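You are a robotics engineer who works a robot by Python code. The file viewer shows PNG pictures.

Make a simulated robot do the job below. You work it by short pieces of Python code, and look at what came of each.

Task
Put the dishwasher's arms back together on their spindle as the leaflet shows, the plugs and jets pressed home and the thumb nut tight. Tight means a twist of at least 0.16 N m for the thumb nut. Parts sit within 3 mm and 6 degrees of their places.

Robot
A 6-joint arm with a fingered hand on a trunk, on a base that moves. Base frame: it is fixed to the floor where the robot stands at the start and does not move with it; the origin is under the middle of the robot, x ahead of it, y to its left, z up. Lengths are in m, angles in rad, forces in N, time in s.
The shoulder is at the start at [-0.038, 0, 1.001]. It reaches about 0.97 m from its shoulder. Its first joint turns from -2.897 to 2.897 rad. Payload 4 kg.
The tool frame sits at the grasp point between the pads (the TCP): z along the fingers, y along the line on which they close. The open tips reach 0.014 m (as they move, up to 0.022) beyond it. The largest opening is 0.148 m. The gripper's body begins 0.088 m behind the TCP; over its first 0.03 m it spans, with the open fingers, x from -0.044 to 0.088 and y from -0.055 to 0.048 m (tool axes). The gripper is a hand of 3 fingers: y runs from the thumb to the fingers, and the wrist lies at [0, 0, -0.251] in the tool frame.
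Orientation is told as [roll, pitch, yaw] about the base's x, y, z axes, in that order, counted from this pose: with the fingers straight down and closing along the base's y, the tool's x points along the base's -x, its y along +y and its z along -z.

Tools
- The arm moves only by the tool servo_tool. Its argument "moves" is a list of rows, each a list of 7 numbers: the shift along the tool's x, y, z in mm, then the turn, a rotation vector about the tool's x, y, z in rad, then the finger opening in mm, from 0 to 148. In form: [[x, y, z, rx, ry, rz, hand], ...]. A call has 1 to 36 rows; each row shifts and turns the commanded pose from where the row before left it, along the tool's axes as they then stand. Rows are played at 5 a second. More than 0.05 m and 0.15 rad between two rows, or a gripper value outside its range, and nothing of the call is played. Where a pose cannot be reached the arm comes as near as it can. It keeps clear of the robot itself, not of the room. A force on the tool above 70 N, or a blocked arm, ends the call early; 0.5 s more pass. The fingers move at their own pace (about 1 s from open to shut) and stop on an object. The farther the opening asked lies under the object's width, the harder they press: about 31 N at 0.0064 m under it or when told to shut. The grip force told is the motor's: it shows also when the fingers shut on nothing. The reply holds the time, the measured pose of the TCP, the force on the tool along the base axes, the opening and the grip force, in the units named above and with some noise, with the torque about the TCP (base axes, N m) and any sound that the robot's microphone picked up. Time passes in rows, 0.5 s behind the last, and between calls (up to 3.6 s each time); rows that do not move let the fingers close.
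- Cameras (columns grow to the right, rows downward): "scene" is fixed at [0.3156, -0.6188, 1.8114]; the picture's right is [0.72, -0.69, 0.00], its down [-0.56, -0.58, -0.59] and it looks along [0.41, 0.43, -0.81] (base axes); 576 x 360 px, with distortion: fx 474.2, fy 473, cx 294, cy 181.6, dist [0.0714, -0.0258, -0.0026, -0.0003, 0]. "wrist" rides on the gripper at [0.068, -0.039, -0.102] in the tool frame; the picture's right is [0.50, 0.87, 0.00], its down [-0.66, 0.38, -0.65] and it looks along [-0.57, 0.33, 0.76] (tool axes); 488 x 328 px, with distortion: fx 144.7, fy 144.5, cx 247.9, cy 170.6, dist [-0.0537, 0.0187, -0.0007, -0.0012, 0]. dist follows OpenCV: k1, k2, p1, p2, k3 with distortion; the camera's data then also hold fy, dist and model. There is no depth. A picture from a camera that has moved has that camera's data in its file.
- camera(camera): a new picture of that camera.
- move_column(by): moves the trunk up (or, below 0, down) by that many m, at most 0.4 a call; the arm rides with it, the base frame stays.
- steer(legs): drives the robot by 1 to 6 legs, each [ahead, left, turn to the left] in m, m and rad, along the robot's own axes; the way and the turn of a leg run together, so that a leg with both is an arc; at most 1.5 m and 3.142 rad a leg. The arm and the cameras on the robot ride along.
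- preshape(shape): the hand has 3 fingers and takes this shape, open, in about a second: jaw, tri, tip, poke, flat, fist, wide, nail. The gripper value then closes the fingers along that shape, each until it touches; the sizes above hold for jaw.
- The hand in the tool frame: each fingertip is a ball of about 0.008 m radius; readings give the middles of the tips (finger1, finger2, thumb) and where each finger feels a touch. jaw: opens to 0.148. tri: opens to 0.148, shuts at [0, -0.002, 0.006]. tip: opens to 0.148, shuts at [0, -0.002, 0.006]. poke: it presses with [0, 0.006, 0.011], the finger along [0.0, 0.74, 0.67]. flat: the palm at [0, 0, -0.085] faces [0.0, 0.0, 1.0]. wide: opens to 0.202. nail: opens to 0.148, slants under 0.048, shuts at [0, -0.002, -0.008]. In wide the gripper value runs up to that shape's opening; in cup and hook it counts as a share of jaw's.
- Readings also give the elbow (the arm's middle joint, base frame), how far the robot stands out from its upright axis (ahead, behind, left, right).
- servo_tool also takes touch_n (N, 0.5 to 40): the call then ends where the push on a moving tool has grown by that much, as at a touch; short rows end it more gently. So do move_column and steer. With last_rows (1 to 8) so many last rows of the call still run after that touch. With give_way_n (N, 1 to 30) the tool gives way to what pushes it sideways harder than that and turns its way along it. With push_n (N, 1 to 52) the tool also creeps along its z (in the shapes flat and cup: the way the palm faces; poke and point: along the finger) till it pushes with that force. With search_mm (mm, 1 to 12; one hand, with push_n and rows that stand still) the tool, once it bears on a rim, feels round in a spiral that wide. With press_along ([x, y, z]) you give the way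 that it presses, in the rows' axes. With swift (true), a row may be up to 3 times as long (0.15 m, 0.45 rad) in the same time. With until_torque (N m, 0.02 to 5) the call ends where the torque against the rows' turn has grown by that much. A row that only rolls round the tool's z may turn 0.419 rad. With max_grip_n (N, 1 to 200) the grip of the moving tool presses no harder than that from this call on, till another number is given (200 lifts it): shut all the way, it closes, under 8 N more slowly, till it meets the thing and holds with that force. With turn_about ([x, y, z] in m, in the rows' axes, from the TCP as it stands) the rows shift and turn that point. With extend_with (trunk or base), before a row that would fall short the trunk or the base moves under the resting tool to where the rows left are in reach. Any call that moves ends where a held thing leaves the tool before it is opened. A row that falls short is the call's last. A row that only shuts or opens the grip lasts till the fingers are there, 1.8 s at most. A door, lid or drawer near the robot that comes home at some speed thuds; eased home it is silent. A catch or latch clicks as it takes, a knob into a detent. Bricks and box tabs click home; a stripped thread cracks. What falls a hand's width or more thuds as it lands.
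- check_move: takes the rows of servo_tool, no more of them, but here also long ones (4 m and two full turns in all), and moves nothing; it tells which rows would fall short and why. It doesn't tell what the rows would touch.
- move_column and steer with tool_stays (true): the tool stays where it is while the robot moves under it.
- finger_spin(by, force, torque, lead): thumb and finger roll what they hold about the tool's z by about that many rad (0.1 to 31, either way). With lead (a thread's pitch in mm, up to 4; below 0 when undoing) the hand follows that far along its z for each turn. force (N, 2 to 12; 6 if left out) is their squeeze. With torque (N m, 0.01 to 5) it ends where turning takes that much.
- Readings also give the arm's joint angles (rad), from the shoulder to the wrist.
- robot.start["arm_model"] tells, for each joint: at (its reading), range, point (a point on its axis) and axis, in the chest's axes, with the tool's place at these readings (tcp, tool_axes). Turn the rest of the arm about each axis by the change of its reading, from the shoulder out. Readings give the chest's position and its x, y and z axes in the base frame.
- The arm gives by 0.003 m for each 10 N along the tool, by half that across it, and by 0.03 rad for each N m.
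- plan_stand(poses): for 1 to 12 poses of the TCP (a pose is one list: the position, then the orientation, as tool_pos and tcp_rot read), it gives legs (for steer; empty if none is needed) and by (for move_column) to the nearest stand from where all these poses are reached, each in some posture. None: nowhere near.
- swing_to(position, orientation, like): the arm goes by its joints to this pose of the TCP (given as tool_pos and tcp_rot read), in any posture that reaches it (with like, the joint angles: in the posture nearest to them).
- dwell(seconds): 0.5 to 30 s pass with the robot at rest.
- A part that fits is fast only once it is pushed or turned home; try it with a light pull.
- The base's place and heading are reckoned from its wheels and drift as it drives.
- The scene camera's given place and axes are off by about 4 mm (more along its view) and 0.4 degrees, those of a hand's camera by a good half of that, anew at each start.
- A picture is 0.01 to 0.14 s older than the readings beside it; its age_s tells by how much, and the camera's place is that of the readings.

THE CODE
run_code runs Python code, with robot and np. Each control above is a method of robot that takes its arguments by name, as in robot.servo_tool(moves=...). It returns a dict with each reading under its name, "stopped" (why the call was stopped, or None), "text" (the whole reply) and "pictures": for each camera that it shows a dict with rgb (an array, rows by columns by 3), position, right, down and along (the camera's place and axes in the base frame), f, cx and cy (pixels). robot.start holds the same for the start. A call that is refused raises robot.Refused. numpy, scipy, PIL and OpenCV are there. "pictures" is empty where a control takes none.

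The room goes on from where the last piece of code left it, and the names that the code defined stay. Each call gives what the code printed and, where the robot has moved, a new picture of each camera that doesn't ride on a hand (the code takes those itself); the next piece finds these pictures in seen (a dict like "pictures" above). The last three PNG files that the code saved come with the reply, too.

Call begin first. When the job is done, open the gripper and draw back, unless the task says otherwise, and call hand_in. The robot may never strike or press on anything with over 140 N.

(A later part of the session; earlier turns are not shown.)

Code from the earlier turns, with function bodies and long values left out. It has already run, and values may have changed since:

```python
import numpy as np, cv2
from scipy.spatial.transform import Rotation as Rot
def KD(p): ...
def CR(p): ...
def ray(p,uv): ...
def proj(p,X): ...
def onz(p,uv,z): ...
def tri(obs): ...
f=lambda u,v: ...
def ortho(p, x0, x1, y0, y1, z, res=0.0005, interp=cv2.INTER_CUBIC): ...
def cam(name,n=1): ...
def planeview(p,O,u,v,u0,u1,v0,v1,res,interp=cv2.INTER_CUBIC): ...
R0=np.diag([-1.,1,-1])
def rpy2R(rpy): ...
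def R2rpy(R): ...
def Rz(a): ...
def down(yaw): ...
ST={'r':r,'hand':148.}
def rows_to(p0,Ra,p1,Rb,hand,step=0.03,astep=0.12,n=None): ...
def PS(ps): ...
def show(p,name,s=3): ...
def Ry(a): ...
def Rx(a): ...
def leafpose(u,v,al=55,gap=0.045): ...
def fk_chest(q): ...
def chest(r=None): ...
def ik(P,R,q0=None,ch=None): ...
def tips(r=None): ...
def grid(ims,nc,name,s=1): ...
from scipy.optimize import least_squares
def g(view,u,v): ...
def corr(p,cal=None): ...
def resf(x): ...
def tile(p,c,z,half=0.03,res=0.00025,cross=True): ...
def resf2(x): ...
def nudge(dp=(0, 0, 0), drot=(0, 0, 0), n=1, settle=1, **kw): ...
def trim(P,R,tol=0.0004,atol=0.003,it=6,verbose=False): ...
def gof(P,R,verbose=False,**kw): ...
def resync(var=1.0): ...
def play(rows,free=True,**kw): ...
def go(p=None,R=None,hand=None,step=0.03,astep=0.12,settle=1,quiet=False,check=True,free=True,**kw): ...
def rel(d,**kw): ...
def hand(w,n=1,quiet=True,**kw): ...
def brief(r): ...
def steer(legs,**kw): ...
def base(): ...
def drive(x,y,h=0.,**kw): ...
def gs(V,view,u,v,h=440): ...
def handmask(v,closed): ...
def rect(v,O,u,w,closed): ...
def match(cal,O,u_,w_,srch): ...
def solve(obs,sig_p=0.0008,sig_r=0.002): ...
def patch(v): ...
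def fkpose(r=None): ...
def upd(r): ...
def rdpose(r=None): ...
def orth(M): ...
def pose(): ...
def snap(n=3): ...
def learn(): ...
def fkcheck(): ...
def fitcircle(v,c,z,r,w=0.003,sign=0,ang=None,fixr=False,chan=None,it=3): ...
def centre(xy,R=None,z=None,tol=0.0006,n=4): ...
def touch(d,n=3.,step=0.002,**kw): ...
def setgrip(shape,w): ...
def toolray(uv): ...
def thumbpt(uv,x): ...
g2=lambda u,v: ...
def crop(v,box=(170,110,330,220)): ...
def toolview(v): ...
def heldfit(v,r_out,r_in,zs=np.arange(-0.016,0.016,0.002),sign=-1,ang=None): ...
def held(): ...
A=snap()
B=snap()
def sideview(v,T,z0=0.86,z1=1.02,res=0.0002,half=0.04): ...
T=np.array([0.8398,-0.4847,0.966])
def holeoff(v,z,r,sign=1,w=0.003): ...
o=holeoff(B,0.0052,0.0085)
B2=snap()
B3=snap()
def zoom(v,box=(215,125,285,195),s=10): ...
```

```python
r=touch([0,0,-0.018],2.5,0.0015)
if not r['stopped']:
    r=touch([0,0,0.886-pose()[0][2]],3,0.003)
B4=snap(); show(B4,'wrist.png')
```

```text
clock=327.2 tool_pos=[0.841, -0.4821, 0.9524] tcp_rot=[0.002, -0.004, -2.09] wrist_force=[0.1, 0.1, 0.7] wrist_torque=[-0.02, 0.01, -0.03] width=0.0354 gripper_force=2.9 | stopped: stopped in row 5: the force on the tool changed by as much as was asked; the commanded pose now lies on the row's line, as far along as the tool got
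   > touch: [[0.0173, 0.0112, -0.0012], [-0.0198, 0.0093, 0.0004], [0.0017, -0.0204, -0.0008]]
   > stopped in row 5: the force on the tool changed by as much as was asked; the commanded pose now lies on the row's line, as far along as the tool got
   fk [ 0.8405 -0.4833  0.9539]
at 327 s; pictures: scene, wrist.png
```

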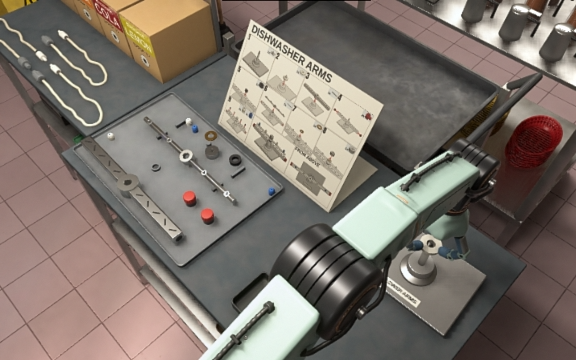

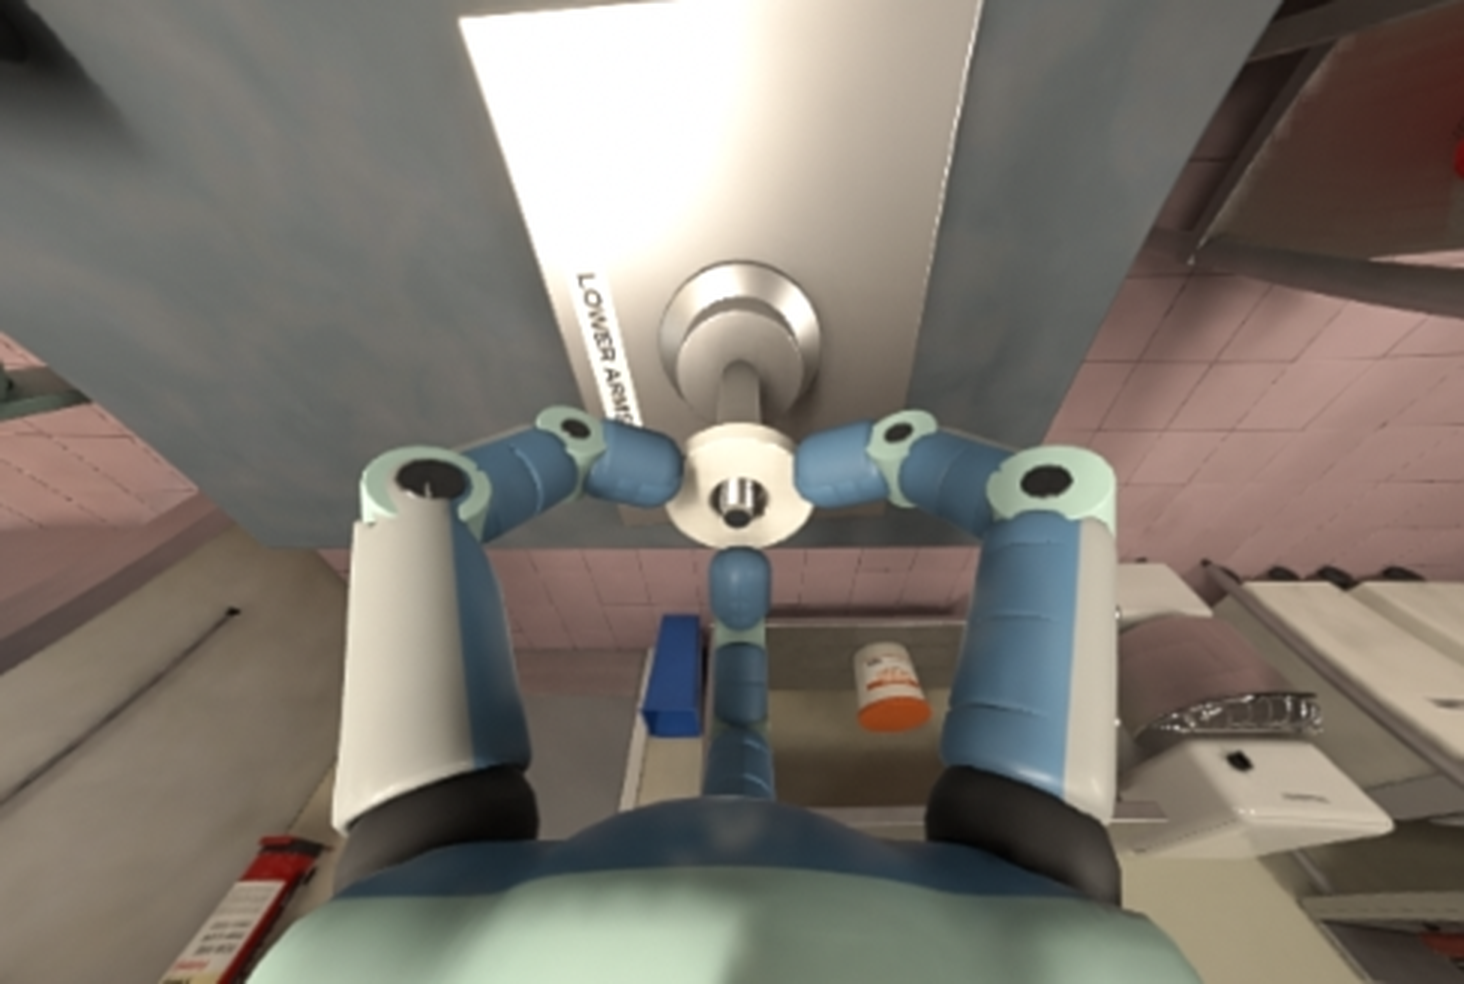

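```python
P=pose()[0]; o=holeoff(B4,0.0052,0.0085); print(P+o-T)
nudge([-0.0004,-0.0014,0.0003],settle=2); resync(); print(pose()[0])
r=touch([0,0,-0.012],2.5,0.001)
B4=snap(); grid([zoom(B4)],1,'a.png')
```

```text
hole in hand [ 0.3 -0.1  5.2] r 8.46 fit 0.17
[ 0.0005  0.0013 -0.0069]
[ 0.8403 -0.4848  0.9539]
clock=329.1 tool_pos=[0.8404, -0.4831, 0.9526] tcp_rot=[0.002, -0.004, -2.09] wrist_force=[1.3, 0.8, 0.2] wrist_torque=[-0.02, 0.0, 0.03] width=0.0362 gripper_force=3.9 | stopped: stopped in row 4: the force on the tool changed by as much as was asked; the commanded pose now lies on the row's line, as far along as the tool got
   > touch: [[0.019, 0.0099, -0.0009], [-0.0202, 0.0099, -0.0009], [-0.0001, -0.0198, -0.0017]]
   > stopped in row 4: the force on the tool changed by as much as was asked; the commanded pose now lies on the row's line, as far along as the tool got
   fk [ 0.8398 -0.4834  0.9528]
at 329 s; pictures: scene, a.png
```

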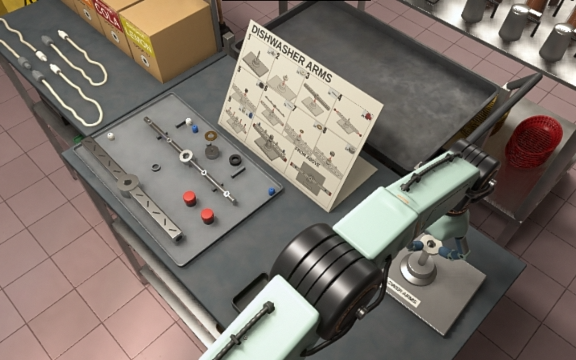

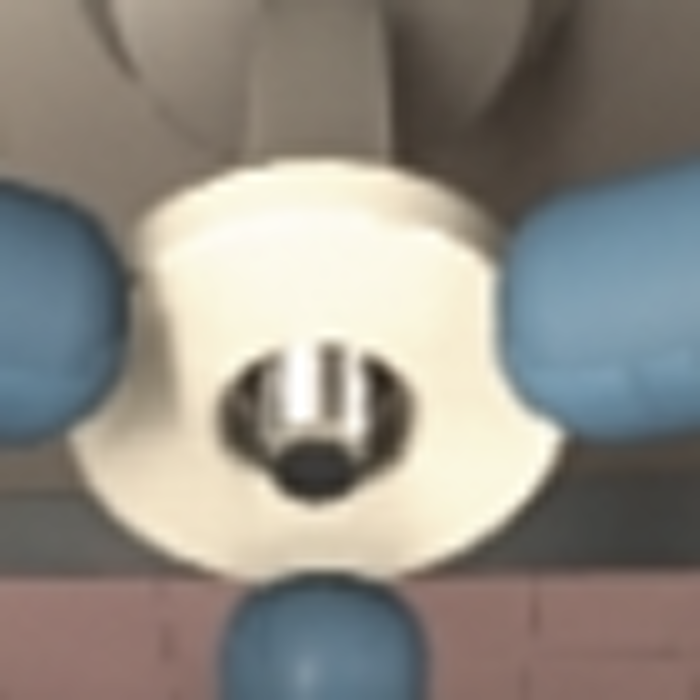

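```python
def mf(s=0.6):
    r=upd(robot.dwell(seconds=s)); return np.array(r['mean force'])
print(mf(1),pose()[0])
for d in [(0,-0.001,0),(0,0,-0.001),(0,0,-0.001),(0,0,-0.001)]:
    r=nudge(d,settle=3); print(d,pose()[0],r['mean force'],r['width'],r['gripper_force'])
    if r['mean force'][2]>5: break
resync()
B4=snap(); grid([zoom(B4)],1,'a.png')
```

```text
[0.19 1.55 0.97] [ 0.8401 -0.4846  0.9543]
(0, -0.001, 0) [ 0.8392 -0.4845  0.9544] [-0.21, 3.4, 1.24] 0.0336 4.8
(0, 0, -0.001) [ 0.8389 -0.4845  0.9537] [-0.05, 3.84, 1.84] 0.0332 5.0
(0, 0, -0.001) [ 0.8391 -0.4842  0.9538] [0.15, 4.0, 4.06] 0.0332 4.9
(0, 0, -0.001) [ 0.8403 -0.4854  0.954 ] [-0.78, 5.24, 5.82] 0.0339 5.3
at 334 s; pictures: scene, a.png
```

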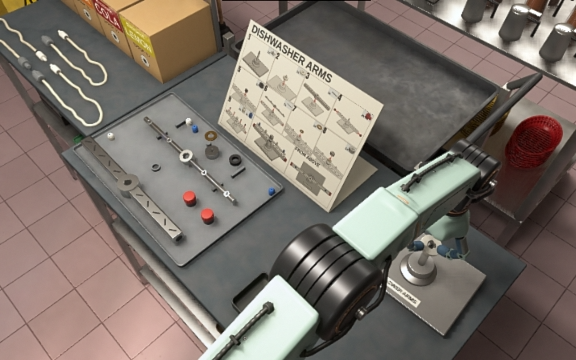

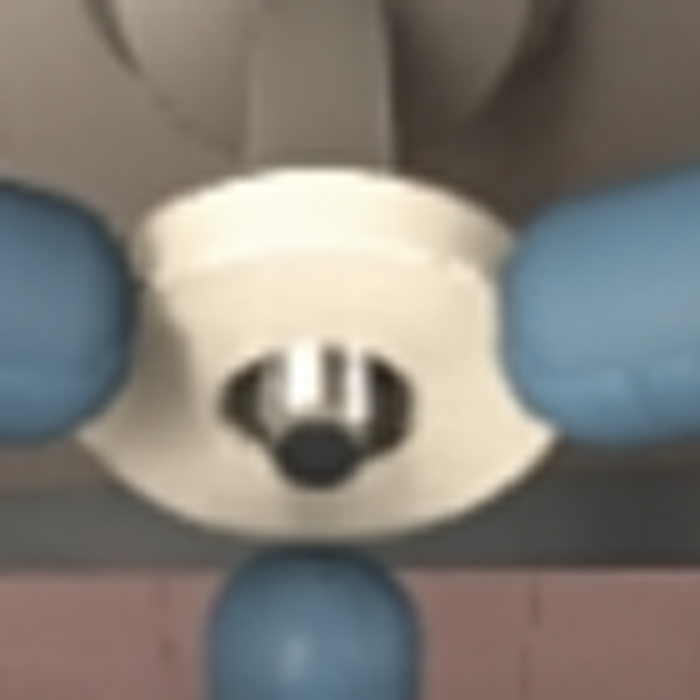

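```python
ims=[]
for d in [(0,0.0013,0.001),(0,0.0013,0.0005),(0,0.001,0)]:
    r=nudge(d,settle=3); print(d,pose()[0],r['mean force'],r['width'],r['gripper_force'],r.get('touch'),r['stopped'])
    ims.append(zoom(snap(),s=8))
    if r['stopped']: break
resync()
grid(ims,3,'a.png')
```

```text
(0, 0.0013, 0.001) [ 0.8402 -0.4843  0.9543] [-1.39, 3.15, 4.43] 0.0335 4.7 [[0.019, 0.0077, -0.0005], None, [-0.0005, -0.0204, -0.0009]] None
(0, 0.0013, 0.0005) [ 0.8397 -0.4832  0.9539] [-0.31, 1.67, 2.5] 0.0334 4.7 [[0.0183, 0.0081, -0.0012], None, [0.0008, -0.02, -0.0007]] None
(0, 0.001, 0) [ 0.8404 -0.4825  0.9545] [-0.11, 1.54, 2.46] 0.0329 4.8 [[0.0181, 0.0092, -0.0002], None, [0.0017, -0.0194, -0.0013]] None
at 337 s; pictures: scene, a.png
```

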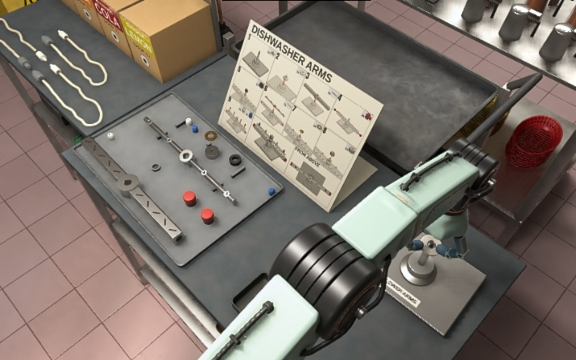

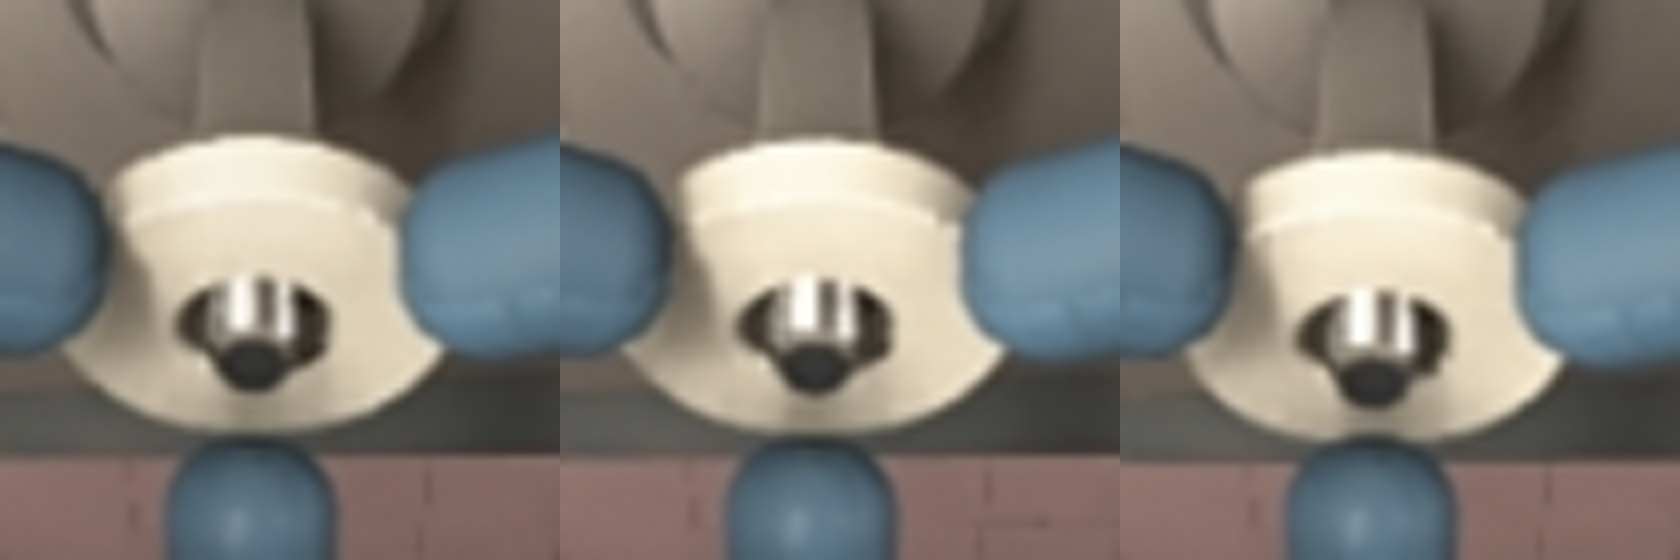

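```python
r=hand(50,2,quiet=False)
r=upd(robot.dwell(seconds=1)); brief(r)
B5=snap(); grid([zoom(B5,(195,90,305,200),8)],1,'a.png')
```

```text
clock=337.7 tool_pos=[0.839, -0.4823, 0.952] tcp_rot=[0.002, -0.004, -2.09] wrist_force=[-0.5, 0.2, -0.4] mean force=[-0.04, 0.83, 0.96] wrist_torque=[0.02, 0.01, -0.01] width=0.0498 gripper_force=0.0 | stopped: None
clock=338.7 tool_pos=[0.839, -0.4823, 0.952] tcp_rot=[0.002, -0.004, -2.09] wrist_force=[-0.4, 0.0, -0.1] mean force=[-0.27, 0.14, 0.23] wrist_torque=[0.0, -0.02, 0.02] width=0.0499 gripper_force=0.2 | stopped: None
at 339 s; pictures: scene, a.png
```

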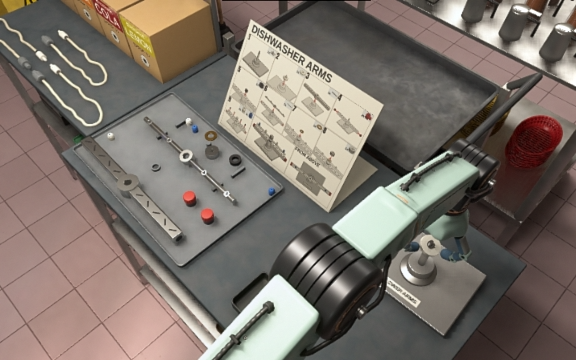

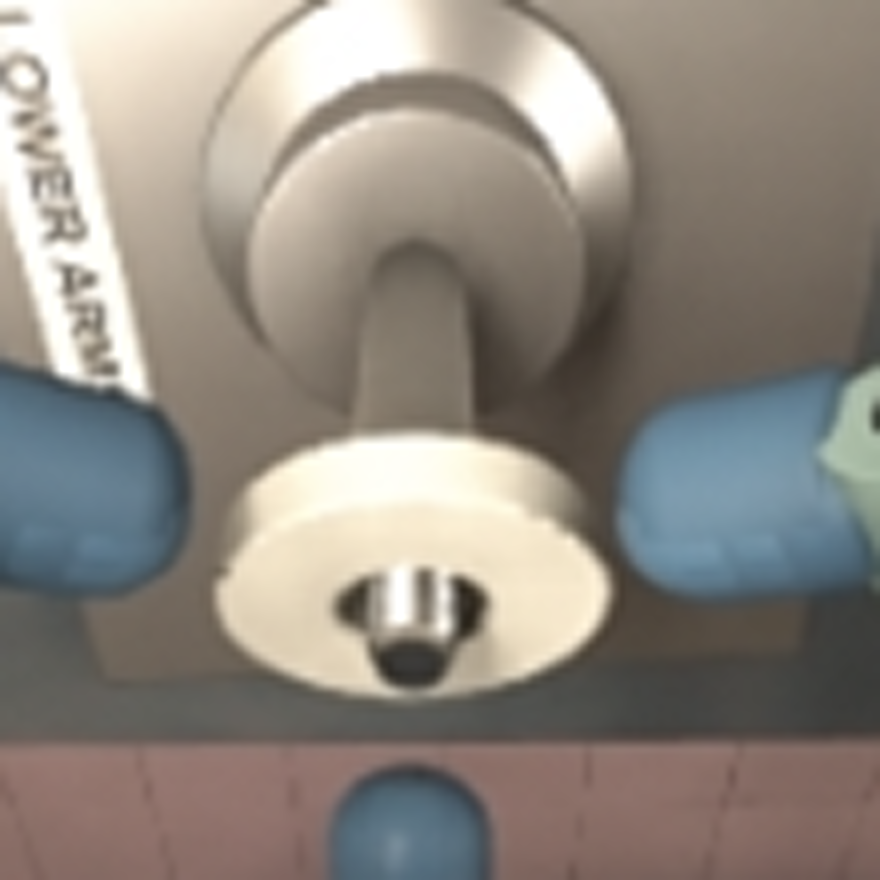

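```python
def circ3(c,n,r,A):
    n=n/np.linalg.norm(n); a=np.cross(n,[1,0,0]) if abs(n[0])<0.9 else np.cross(n,[0,1,0]); a/=np.linalg.norm(a); b=np.cross(n,a)
    return c+r*(np.cos(A)[:,None]*a+np.sin(A)[:,None]*b)
def fit3(v,uv,r,c0,n0,wc=(0,0,0)):
    uv=np.array(uv,float); D=ray(v,uv); o=v['position']; n0=np.array(n0,float); n0/=np.linalg.norm(n0)
    a=np.cross(n0,[1,0,0]) if abs(n0[0])<0.9 else np.cross(n0,[0,1,0]); a/=np.linalg.norm(a); b=np.cross(n0,a)
    def fun(x):
        n=n0+x[3]*a+x[4]*b; n/=np.linalg.norm(n); t=((x[:3]-o)@n)/(D@n); X=o+t[:,None]*D
        return np.r_[(np.linalg.norm(X-x[:3],axis=1)-r)*1000,(x[:3]-c0)*1000*np.array(wc)]
    s=least_squares(fun,np.r_[c0,0,0]); n=n0+s.x[3]*a+s.x[4]*b
    return s.x[:3],n/np.linalg.norm(n),np.round(s.fun,2)
zz=lambda pts,box,s:[(box[0]+(u+.5)/s-.5,box[1]+(v+.5)/s-.5) for u,v in pts]
pts=zz([(216,595),(611,595),(415,499),(413,700),(270,530),(555,530),(270,665),(556,665),(340,506),(490,506),(340,692),(490,690)],(195,90),8)
cw,nw,res=fit3(B5,pts,0.022,np.array([0.84,-0.484,0.958]),[0,-0.3,1]); print(cw,nw,res,np.degrees(np.arccos(nw[2])))
tipuv=zz([(412,661)],(195,90),8)[0]
for z in (0.963,0.965,0.967): print(onz(B5,tipuv,z))
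for z in (0.868,0.871,0.874): print(fitcircle(B5,[0.84,-0.484],z,0.028,w=0.003,ang=np.arange(-20,200,5)))
grid([tile(B5,[0.84,-0.484],z,0.045,0.00015) for z in (0.871,0.833)],2,'t.png')
```

```text
[ 0.8391 -0.4868  0.9518] [ 0.011  -0.3379  0.9411] [ 0.19  0.28 -0.12  0.37  0.07 -0.09 -0.39 -0.28 -0.04  0.03  0.09 -0.13 -0.   -0.   -0.  ] 19.760356276398674
[ 0.8391 -0.4839  0.963 ]
[ 0.8391 -0.4821  0.965 ]
[ 0.8391 -0.4803  0.967 ]
(array([ 0.8388, -0.4846,  0.868 ]), np.float64(0.02803187983742723), 0.00012708105704566965)
(array([ 0.8388, -0.4833,  0.871 ]), np.float64(0.027581911019159997), 0.00011305717866695424)
(array([ 0.8389, -0.482 ,  0.874 ]), np.float64(0.027117080690448207), 0.00010815687401566527)
at 339 s; pictures: t.png
```

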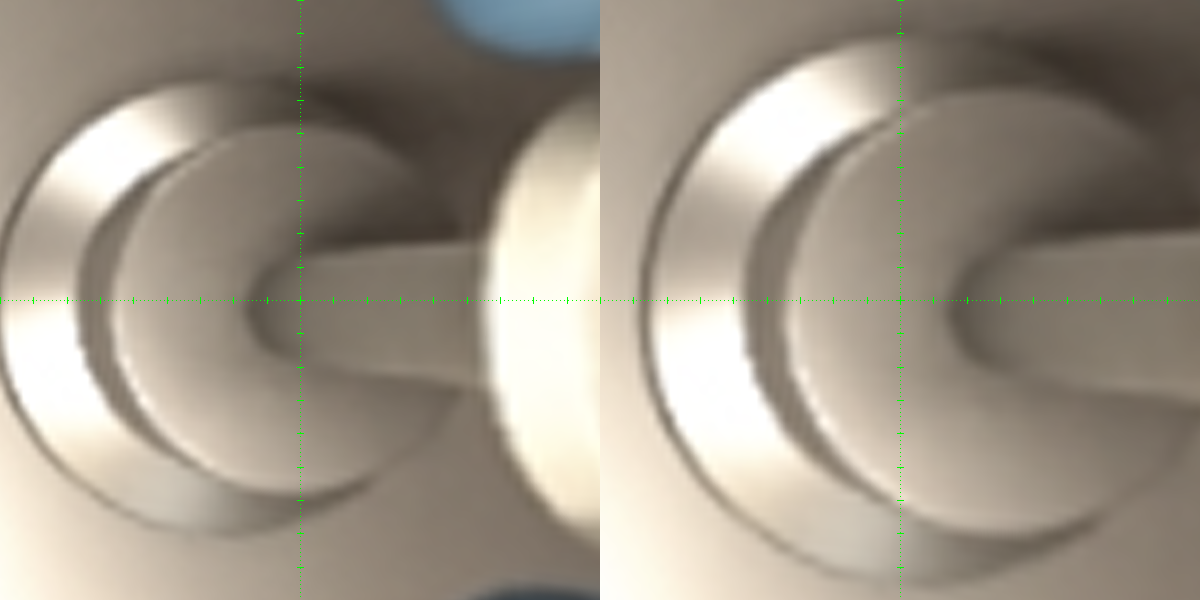

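```python
rel([0,0,0.035],step=0.007,quiet=True)
setgrip('jaw',60)
def align(n,R):
    # smallest turn that brings R's z onto -n
    a=np.cross(R[:,2],-n); s=np.linalg.norm(a); ang=np.arctan2(s,R[:,2]@-n)
    return Rot.from_rotvec(a/s*ang).as_matrix()@R
Rt=align(nw,down(np.radians(-120))); cm=np.array([0.839,-0.483,0.9507])
go(cm+0.035*nw,Rt,astep=0.06,step=0.008,quiet=True,settle=2)
go(cm+0.018*nw,Rt,step=0.004,quiet=True,settle=2)
B6=snap(); grid([zoom(B6,(195,90,305,200),8)],1,'a.png')
q=toolview(B6); zt_=((B6['tool'][1]@R0).T@(cm+0.004*nw-B6['tool'][0])); print(zt_)
for dz in (-0.002,0,0.002): print(fitcircle(q,zt_[:2],zt_[2]+dz,0.022,w=0.003,sign=-1,ang=np.arange(-60,120,5)))
```

```text
jaw width 0.0591 [[0.0333, 0.0195, 0.0063], [-0.0326, 0.019, 0.0056], [-0.0003, -0.0383, 0.0061]]
[-0.0017  0.0001 -0.012 ]
(array([ 0.0027,  0.0049, -0.014 ]), np.float64(0.018982481094464175), 0.00040520650186113075)
(array([ 0.0001,  0.0014, -0.012 ]), np.float64(0.021515366866529766), 7.557414076801369e-05)
(array([-0.0011,  0.0007, -0.01  ]), np.float64(0.021144591641551597), 6.926017778862217e-05)
at 348 s; pictures: scene, a.png
```

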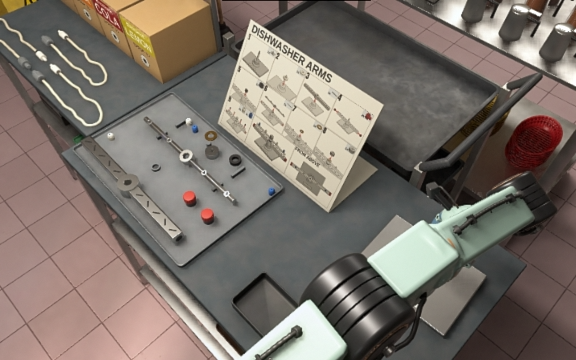

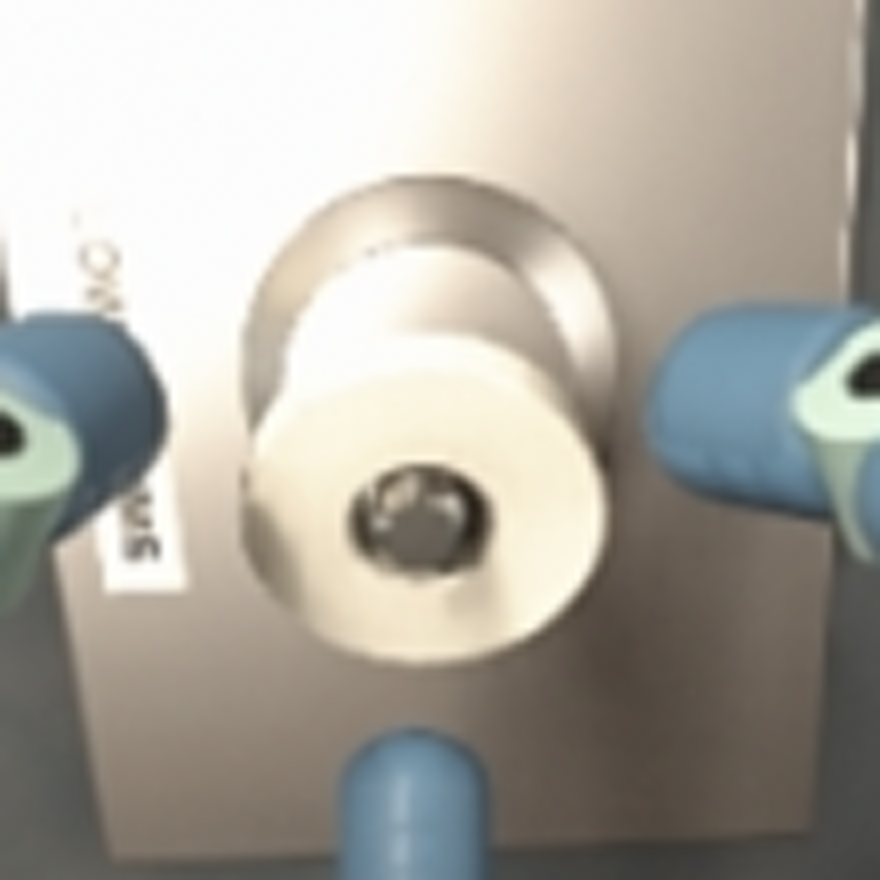

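```python
tip6=zz([(421,533)],(195,90),8)[0]
print('tip',tri([(B5,tipuv),(B6,tip6)]))
q=toolview(B6); F=B6['tool'][1]@R0
ch,rh,e=fitcircle(q,[0,0.001],-0.012,0.0085,w=0.002,sign=1); print(ch,rh)
X6=B6['tool'][0]+F@ch
print('washer top',tri([(B5,proj(B5,cw)),(B6,proj(B6,X6))]))
print(B5['tool'][0],B6['tool'][0]); fkcheck()
```

```text
tip (array([ 0.839 , -0.4847,  0.9622]), [array([ 0., -0.]), array([-0., -0.])])
[-0.0002  0.0008 -0.012 ] 0.008443335231908577
washer top (array([ 0.839 , -0.4863,  0.9523]), [array([-0.2,  0. ]), array([ 0.1, -0. ])])
[ 0.8391 -0.4825  0.9518] [ 0.8382 -0.4897  0.9653]
read-fk mm [ 0.3 -0.8  0.7] rot [-0.5  0.2  1.1] | cam-fk [0.3 0.8 1.8] [-1.1  1.9 -0.1]
at 348 s; pictures: none, as the robot has not moved
```

```python
cm=np.array([0.839,-0.4863,0.9523])-0.004*nw
go(cm+0.0057*nw,Rt,step=0.003,quiet=True,settle=2); print(pose()[0],cm+0.0057*nw)
r=hand(0,3,quiet=False,max_grip_n=4); print(tips())
print(mf(1)); brief(ST['r'])
B7=snap(); grid([zoom(B7,(195,90,305,200),8)],1,'a.png')
```

```text
[ 0.8393 -0.4879  0.9552] [ 0.839  -0.4869  0.9539]
clock=351.3 tool_pos=[0.8397, -0.4873, 0.9552] tcp_rot=[-0.185, 0.292, -2.124] wrist_force=[-0.9, -0.1, -0.6] mean force=[0.0, 0.25, 0.09] wrist_torque=[-0.01, -0.04, 0.04] width=0.0387 gripper_force=2.9 | stopped: None
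   > touch: [[0.0188, 0.0116, 0.006], [-0.0176, 0.0097, 0.0062], [0.0003, -0.0211, 0.0057]]
[[ 0.0247  0.013   0.0061]
 [-0.0228  0.0139  0.0049]
 [-0.0004 -0.0272  0.0066]]
[-0.37  0.56  0.18]
clock=352.3 tool_pos=[0.8397, -0.4873, 0.9552] tcp_rot=[-0.185, 0.292, -2.124] wrist_force=[0.1, 1.1, -0.3] mean force=[-0.37, 0.56, 0.18] wrist_torque=[0.0, 0.01, -0.03] width=0.0392 gripper_force=4.2 | stopped: None
   > touch: [[0.0189, 0.0106, 0.0064], [-0.0179, 0.0101, 0.0062], [0.0003, -0.0202, 0.0062]]
at 352 s; pictures: scene, a.png
```

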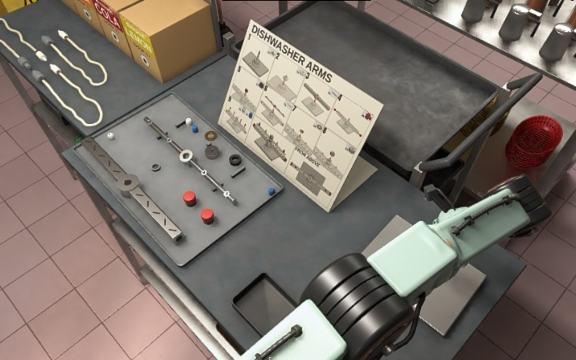

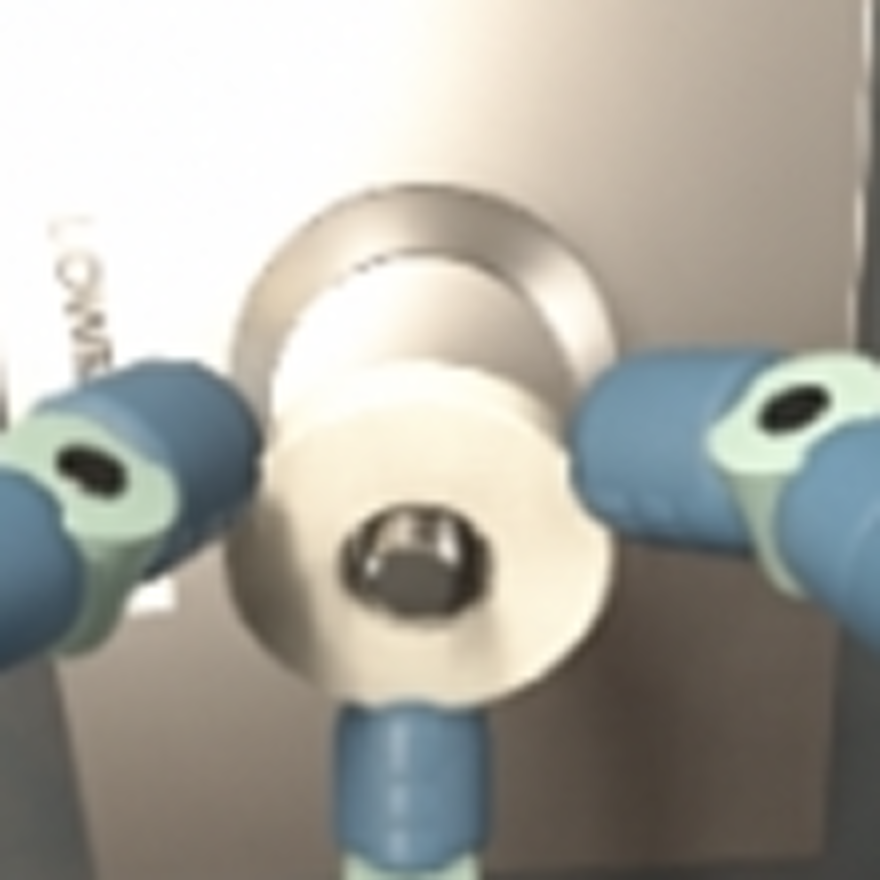

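```python
r=hand(0,2,max_grip_n=8)
T=np.array([0.839,-0.4847,0.9622])
rel([0,0,0.004],step=0.001,quiet=True,free=False)
r=go([T[0],T[1],0.9615],down(np.radians(-120)),astep=0.03,settle=3,free=True)
B8=snap(); print(pose()[0],R2rpy(pose()[1]))
for z in (-0.001,-0.002,-0.003): holeoff(B8,z,0.0085)
grid([zoom(B8,(195,90,305,200),8)],1,'a.png')
```

```text
clock=357.2 tool_pos=[0.8393, -0.4849, 0.962] tcp_rot=[-0.002, 0.001, -2.097] wrist_force=[0.8, 0.1, -0.2] mean force=[0.15, -0.06, -0.15] wrist_torque=[0.0, 0.0, 0.02] width=0.0381 gripper_force=7.8 | stopped: None
   > touch: [[0.0183, 0.0114, 0.0059], [-0.018, 0.0095, 0.0057], [0.0006, -0.0213, 0.0057]]
[ 0.8395 -0.4844  0.9614] [-0.0045  0.0001 -2.0977]
  hole in hand [-1.7 -0.5 -1. ] r 8.32 fit 0.08
  hole in hand [-1.  -0.1 -2. ] r 8.4 fit 0.08
  hole in hand [-0.4  0.3 -3. ] r 8.48 fit 0.08
at 357 s; pictures: scene, a.png
```

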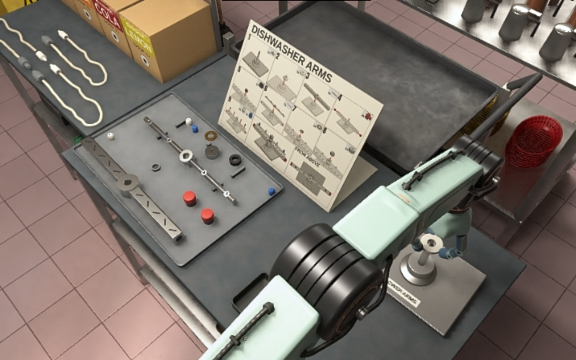

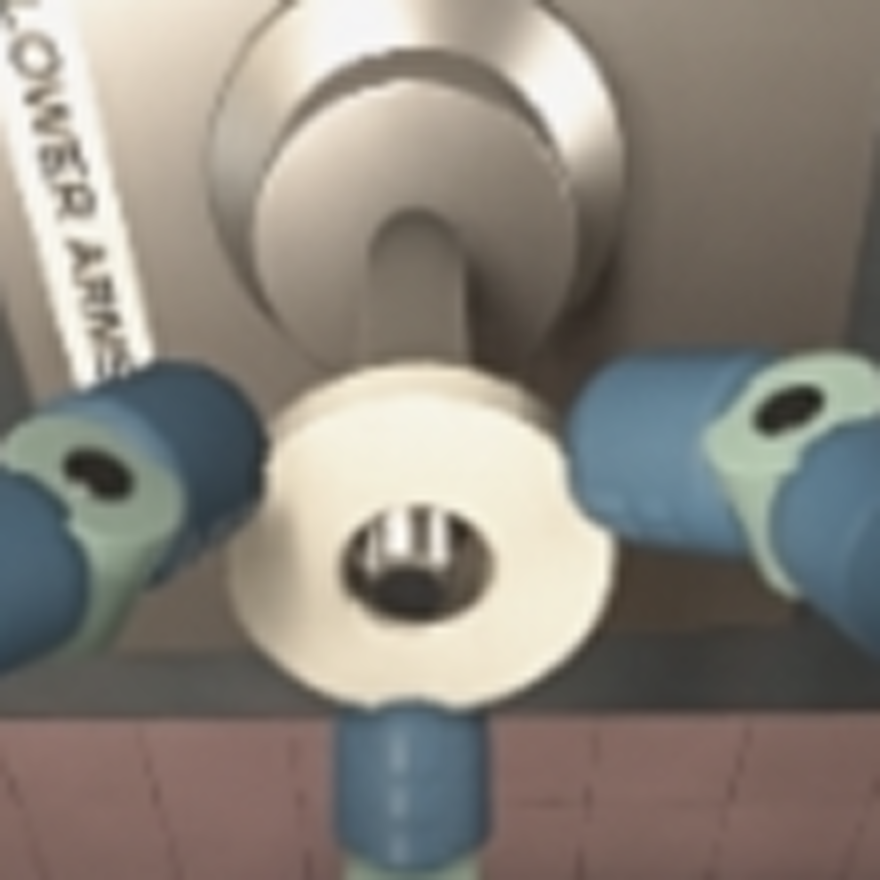

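```python
nudge([-0.0011,-0.0005,0],settle=1); resync()
r=touch([0,0,-0.016],3,0.001)
print(mf(0.8))
B9=snap(); grid([zoom(B9,(195,90,305,200),8)],1,'a.png')
```

```text
clock=359.4 tool_pos=[0.8386, -0.4845, 0.9601] tcp_rot=[-0.004, 0.001, -2.097] wrist_force=[0.4, 0.5, 0.5] wrist_torque=[0.03, -0.03, -0.02] width=0.0379 gripper_force=8.4 | stopped: stopped in row 5: the force on the tool changed by as much as was asked; the commanded pose now lies on the row's line, as far along as the tool got
   > touch: [[0.0186, 0.0106, 0.0062], [-0.0178, 0.01, 0.006], [-0.0003, -0.0211, 0.0058]]
   > stopped in row 5: the force on the tool changed by as much as was asked; the commanded pose now lies on the row's line, as far along as the tool got
   fk [ 0.8378 -0.4843  0.9588]
[-0.05  0.73  0.82]
at 360 s; pictures: scene, a.png
```

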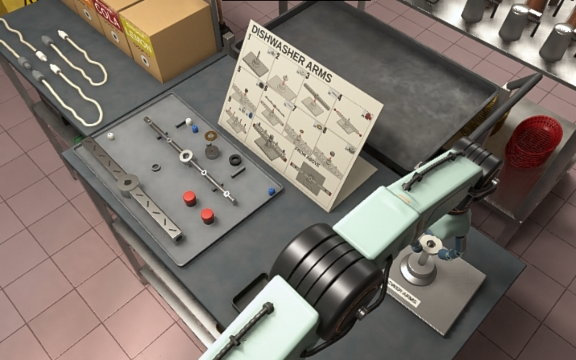

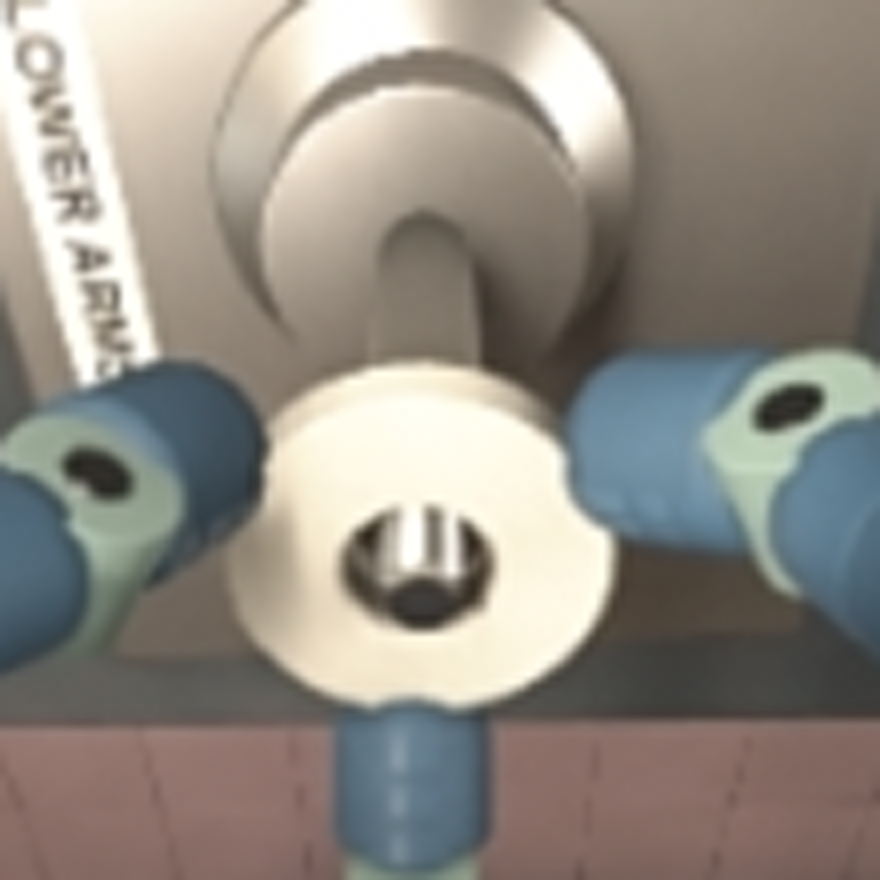

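```python
def feel(axis,depth,step=0.001,fmax=4.,gain=0.00035,maxit=25,verbose=True,lat_max=0.001,f0=np.zeros(3),settle=4):
    axis=np.array(axis,float); axis/=np.linalg.norm(axis); P0=pose()[0]; F=mf(0.6)-f0
    for i in range(maxit):
        fa=-F@axis; fl=F+fa*axis
        lat=fl*gain if np.linalg.norm(fl)>0.45 else fl*0
        if np.linalg.norm(lat)>lat_max: lat*=lat_max/np.linalg.norm(lat)
        adv=np.clip((fmax-fa)*0.0003,-0.001,step)
        r=nudge(lat+adv*axis,settle=settle); F=np.array(r['mean force'])-f0; P=pose()[0]
        if verbose: print('  ',np.round((lat+adv*axis)*1000,1),P,np.round(F,1),r['width'],r['gripper_force'],[l for l in r['text'].split('\n') if 'sound' in l or 'click' in l])
        if r['stopped']: brief(r); break
        if (P-P0)@axis>depth: break
    resync(); return r
r=feel([0,0,-1],0.012,maxit=16,fmax=3)
B9=snap(); grid([zoom(B9,(195,90,305,200),8)],1,'a.png')
```

```text
[ 0.   0.5 -0.6] [ 0.8383 -0.4843  0.9588] [-0.   0.8  1.6] 0.038 7.6 []
   [-0.   0.3 -0.4] [ 0.8381 -0.4841  0.9583] [0.4 0.6 3.8] 0.038 7.9 []
   [0.1 0.2 0.2] [ 0.8379 -0.4852  0.9579] [0.1 1.6 3. ] 0.038 8.1 []
   [0.  0.6 0. ] [ 0.8383 -0.4841  0.9583] [-0.1  0.9  2.6] 0.038 7.5 []
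   [-0.   0.3 -0.1] [ 0.8383 -0.4841  0.9583] [-0.1  1.2  2.4] 0.038 7.9 []
   [-0.   0.4 -0.2] [ 0.8389 -0.4828  0.9567] [-0.2  0.1 -0.4] 0.038 5.3 []
   [ 0.  0. -1.] [ 0.839  -0.4828  0.9553] [ 0.2  0.1 -0.3] 0.038 5.4 []
   [ 0.  0. -1.] [ 0.839  -0.4828  0.9553] [ 0.3 -0.2 -0.4] 0.038 5.4 []
   [ 0.  0. -1.] [ 0.8384 -0.4828  0.9544] [ 0.3 -0.2 -0.5] 0.038 5.4 []
   [ 0.  0. -1.] [ 0.8383 -0.4828  0.953 ] [-0.2 -0.  -0. ] 0.0378 5.5 []
   [ 0.   0.  -0.9] [ 0.8388 -0.4828  0.953 ] [ 0.2 -0.2 -0.3] 0.0378 5.5 []
   [ 0.  0. -1.] [ 0.8389 -0.4828  0.9523] [ 0.3  0.  -0.2] 0.038 5.2 []
   [ 0.   0.  -0.9] [ 0.8378 -0.4828  0.9503] [ 0.  -0.3 -0.3] 0.038 5.9 []
   [ 0.  0. -1.] [ 0.8379 -0.4828  0.9489] [ 0.1 -0.3 -0. ] 0.038 6.1 []
   [ 0.   0.  -0.9] [ 0.839  -0.4826  0.9486] [-0.4 -0.8  0.4] 0.0383 5.5 []
   [-0.1 -0.3 -0.8] [ 0.8389 -0.4826  0.9485] [-0.1 -0.7  0.1] 0.0389 6.7 []
at 379 s; pictures: scene, a.png
```

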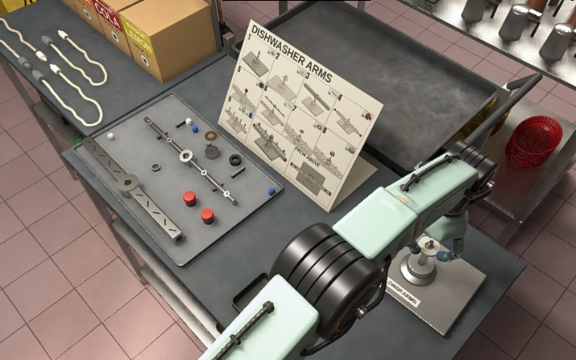

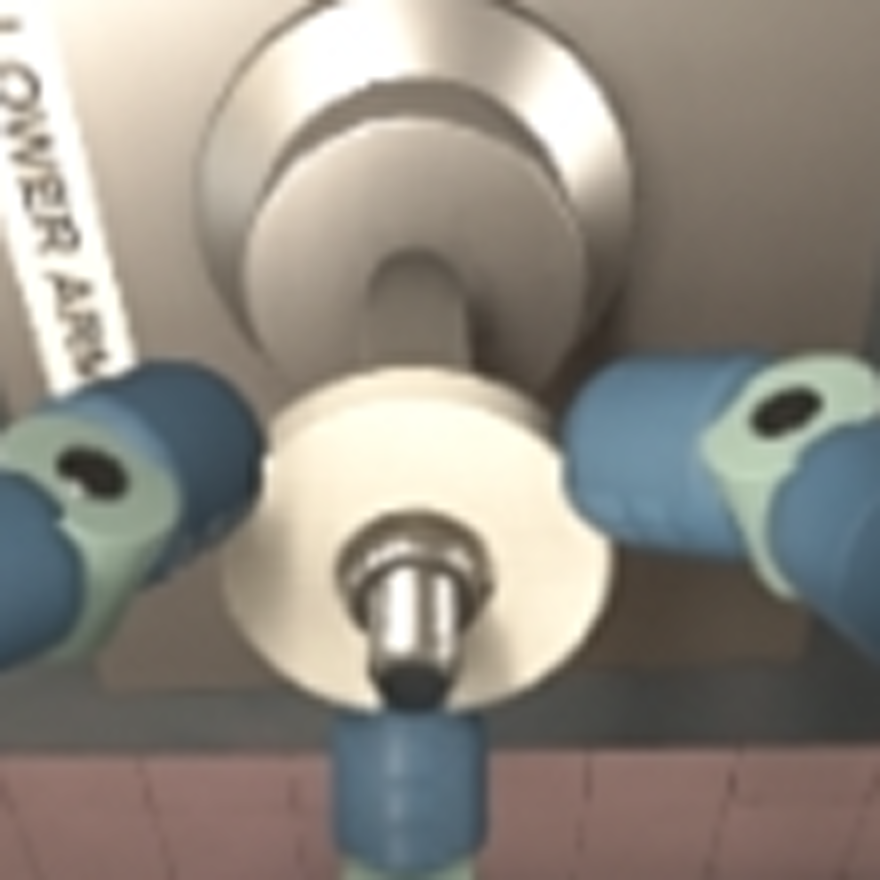

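```python
r=touch([0,0,0.915-pose()[0][2]],4,0.002); print(mf())
if not r['stopped']:
    r=touch([0,0,0.884-pose()[0][2]],4,0.002); print(mf())
B10=snap(); show(B10,'wrist.png')
```

```text
clock=382.6 tool_pos=[0.8371, -0.484, 0.9143] tcp_rot=[0.003, -0.001, -2.097] wrist_force=[0.2, 0.4, -0.4] wrist_torque=[0.02, 0.04, -0.01] width=0.038 gripper_force=8.5 | stopped: None
   > touch: [[0.0183, 0.0107, 0.0052], [-0.0183, 0.0109, 0.005], [-0.0002, -0.0208, 0.0059]]
   fk [ 0.8379 -0.4827  0.913 ]
[ 0.09 -0.02 -0.36]
clock=386.6 tool_pos=[0.8397, -0.4842, 0.8848] tcp_rot=[0.003, -0.001, -2.097] wrist_force=[-1.1, 1.0, 0.4] wrist_torque=[0.05, 0.0, 0.05] width=0.0384 gripper_force=8.2 | stopped: None
   > touch: [[0.0189, 0.0113, 0.0061], [-0.0184, 0.0098, 0.0055], [-0.0004, -0.0208, 0.0061]]
   fk [ 0.8389 -0.4839  0.8847]
[-1.18  1.54  0.32]
at 387 s; pictures: scene, wrist.png
```

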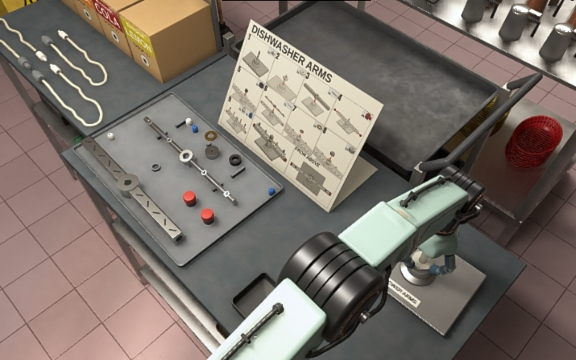

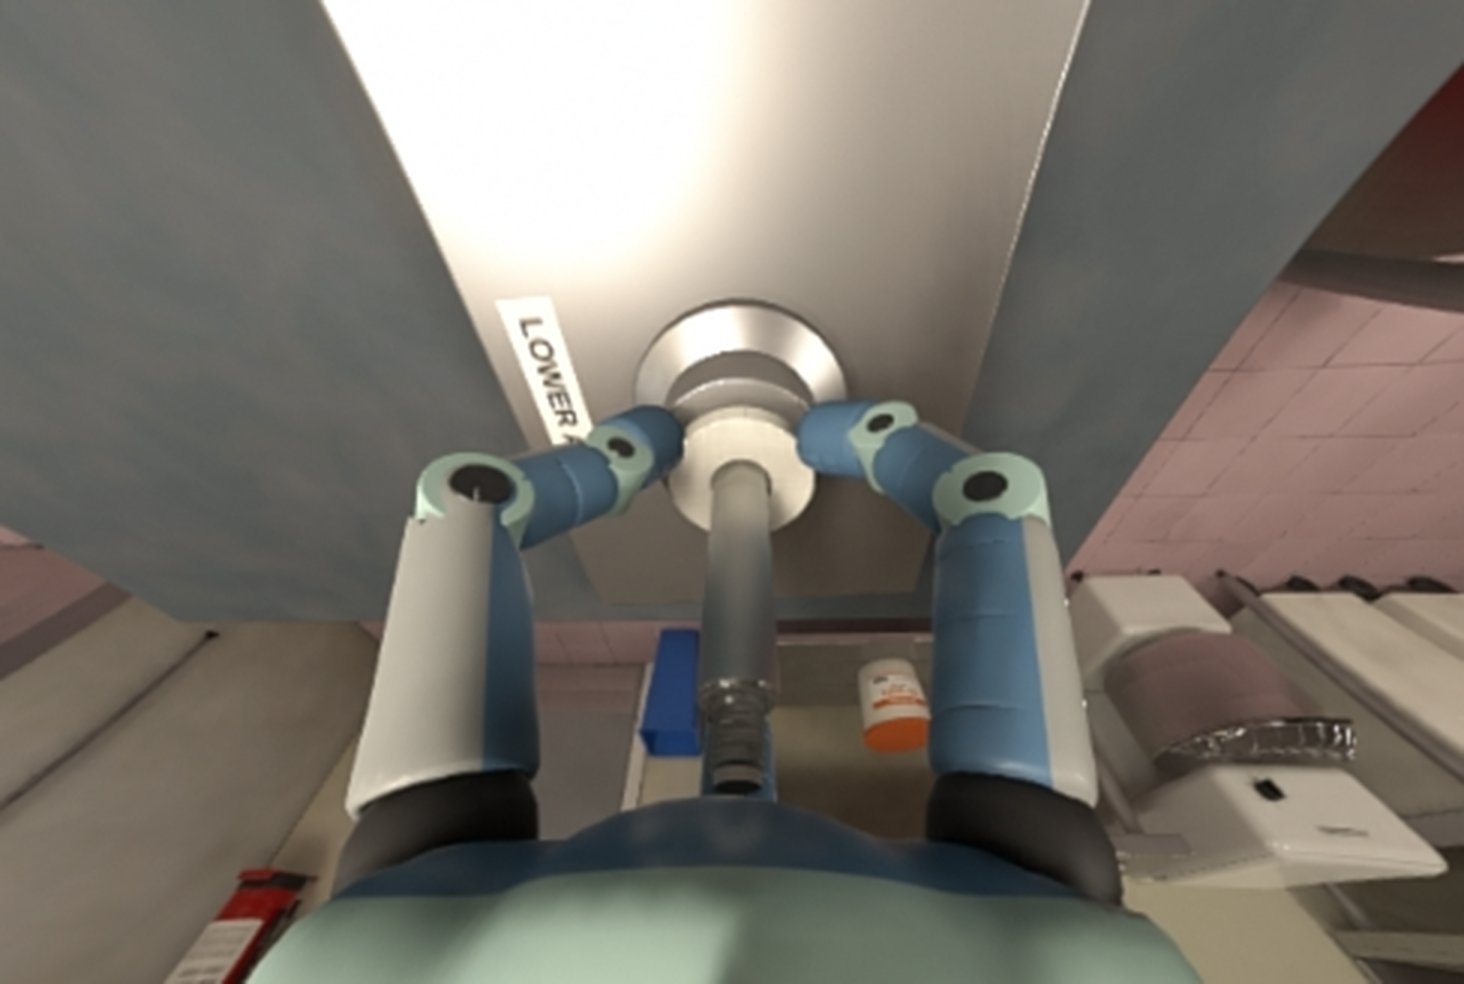

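```python
r=hand(62,2,quiet=False)
T=np.array([0.8384,-0.483,0.964])
CV=[]
go([T[0],T[1],0.93],step=0.008,quiet=True,settle=2); CV.append(snap())
go([T[0],T[1],0.995],step=0.012,quiet=True,settle=2); CV.append(snap())
go(None,down(np.radians(-30)),quiet=True,settle=2); CV.append(snap())
go([T[0],T[1],0.93],step=0.012,quiet=True,settle=2); CV.append(snap())
go([T[0],T[1],0.995],step=0.012,quiet=True,settle=2)
for v in CV:
    a0=np.degrees(np.arctan2(*(v['position']-T)[[1,0]]))
    print(v['tool'][0],[ (z,np.round((fitcircle(v,T,z,0.022,w=0.002,sign=-1,ang=np.r_[np.arange(60,140,5),np.arange(-140,-60,5)]+a0)[0]-T)[:2]*1000,1)) for z in (0.876,0.878,0.88)])
grid([tile(v,T,0.878,0.045,0.0002) for v in CV],4,'t.png')
grid([sideview(v,T,0.83,0.98) for v in CV],4,'a.png')
```

```text
clock=388.5 tool_pos=[0.8391, -0.4844, 0.8849] tcp_rot=[0.003, -0.001, -2.097] wrist_force=[0.2, 0.2, 0.2] mean force=[0.08, 0.42, 0.15] wrist_torque=[0.01, -0.04, 0.01] width=0.0618 gripper_force=0.0 | stopped: None
[ 0.8389 -0.4842  0.9283] [(0.876, array([ 0.5, -2.2])), (0.878, array([ 0.5, -1.2])), (0.88, array([ 0.5, -0.1]))]
[ 0.8367 -0.4842  0.9944] [(0.876, array([ 0.5, -1.7])), (0.878, array([ 0.4, -1. ])), (0.88, array([ 0.4, -0.2]))]
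[ 0.8374 -0.4827  0.9947] [(0.876, array([ 2.6, -0.8])), (0.878, array([ 1.9, -0.8])), (0.88, array([ 1.1, -0.8]))]
[ 0.8395 -0.4827  0.9308] [(0.876, array([ 3.7, -0.7])), (0.878, array([ 2.7, -0.7])), (0.88, array([ 1.6, -0.7]))]
at 399 s; pictures: scene, t.png, a.png
```

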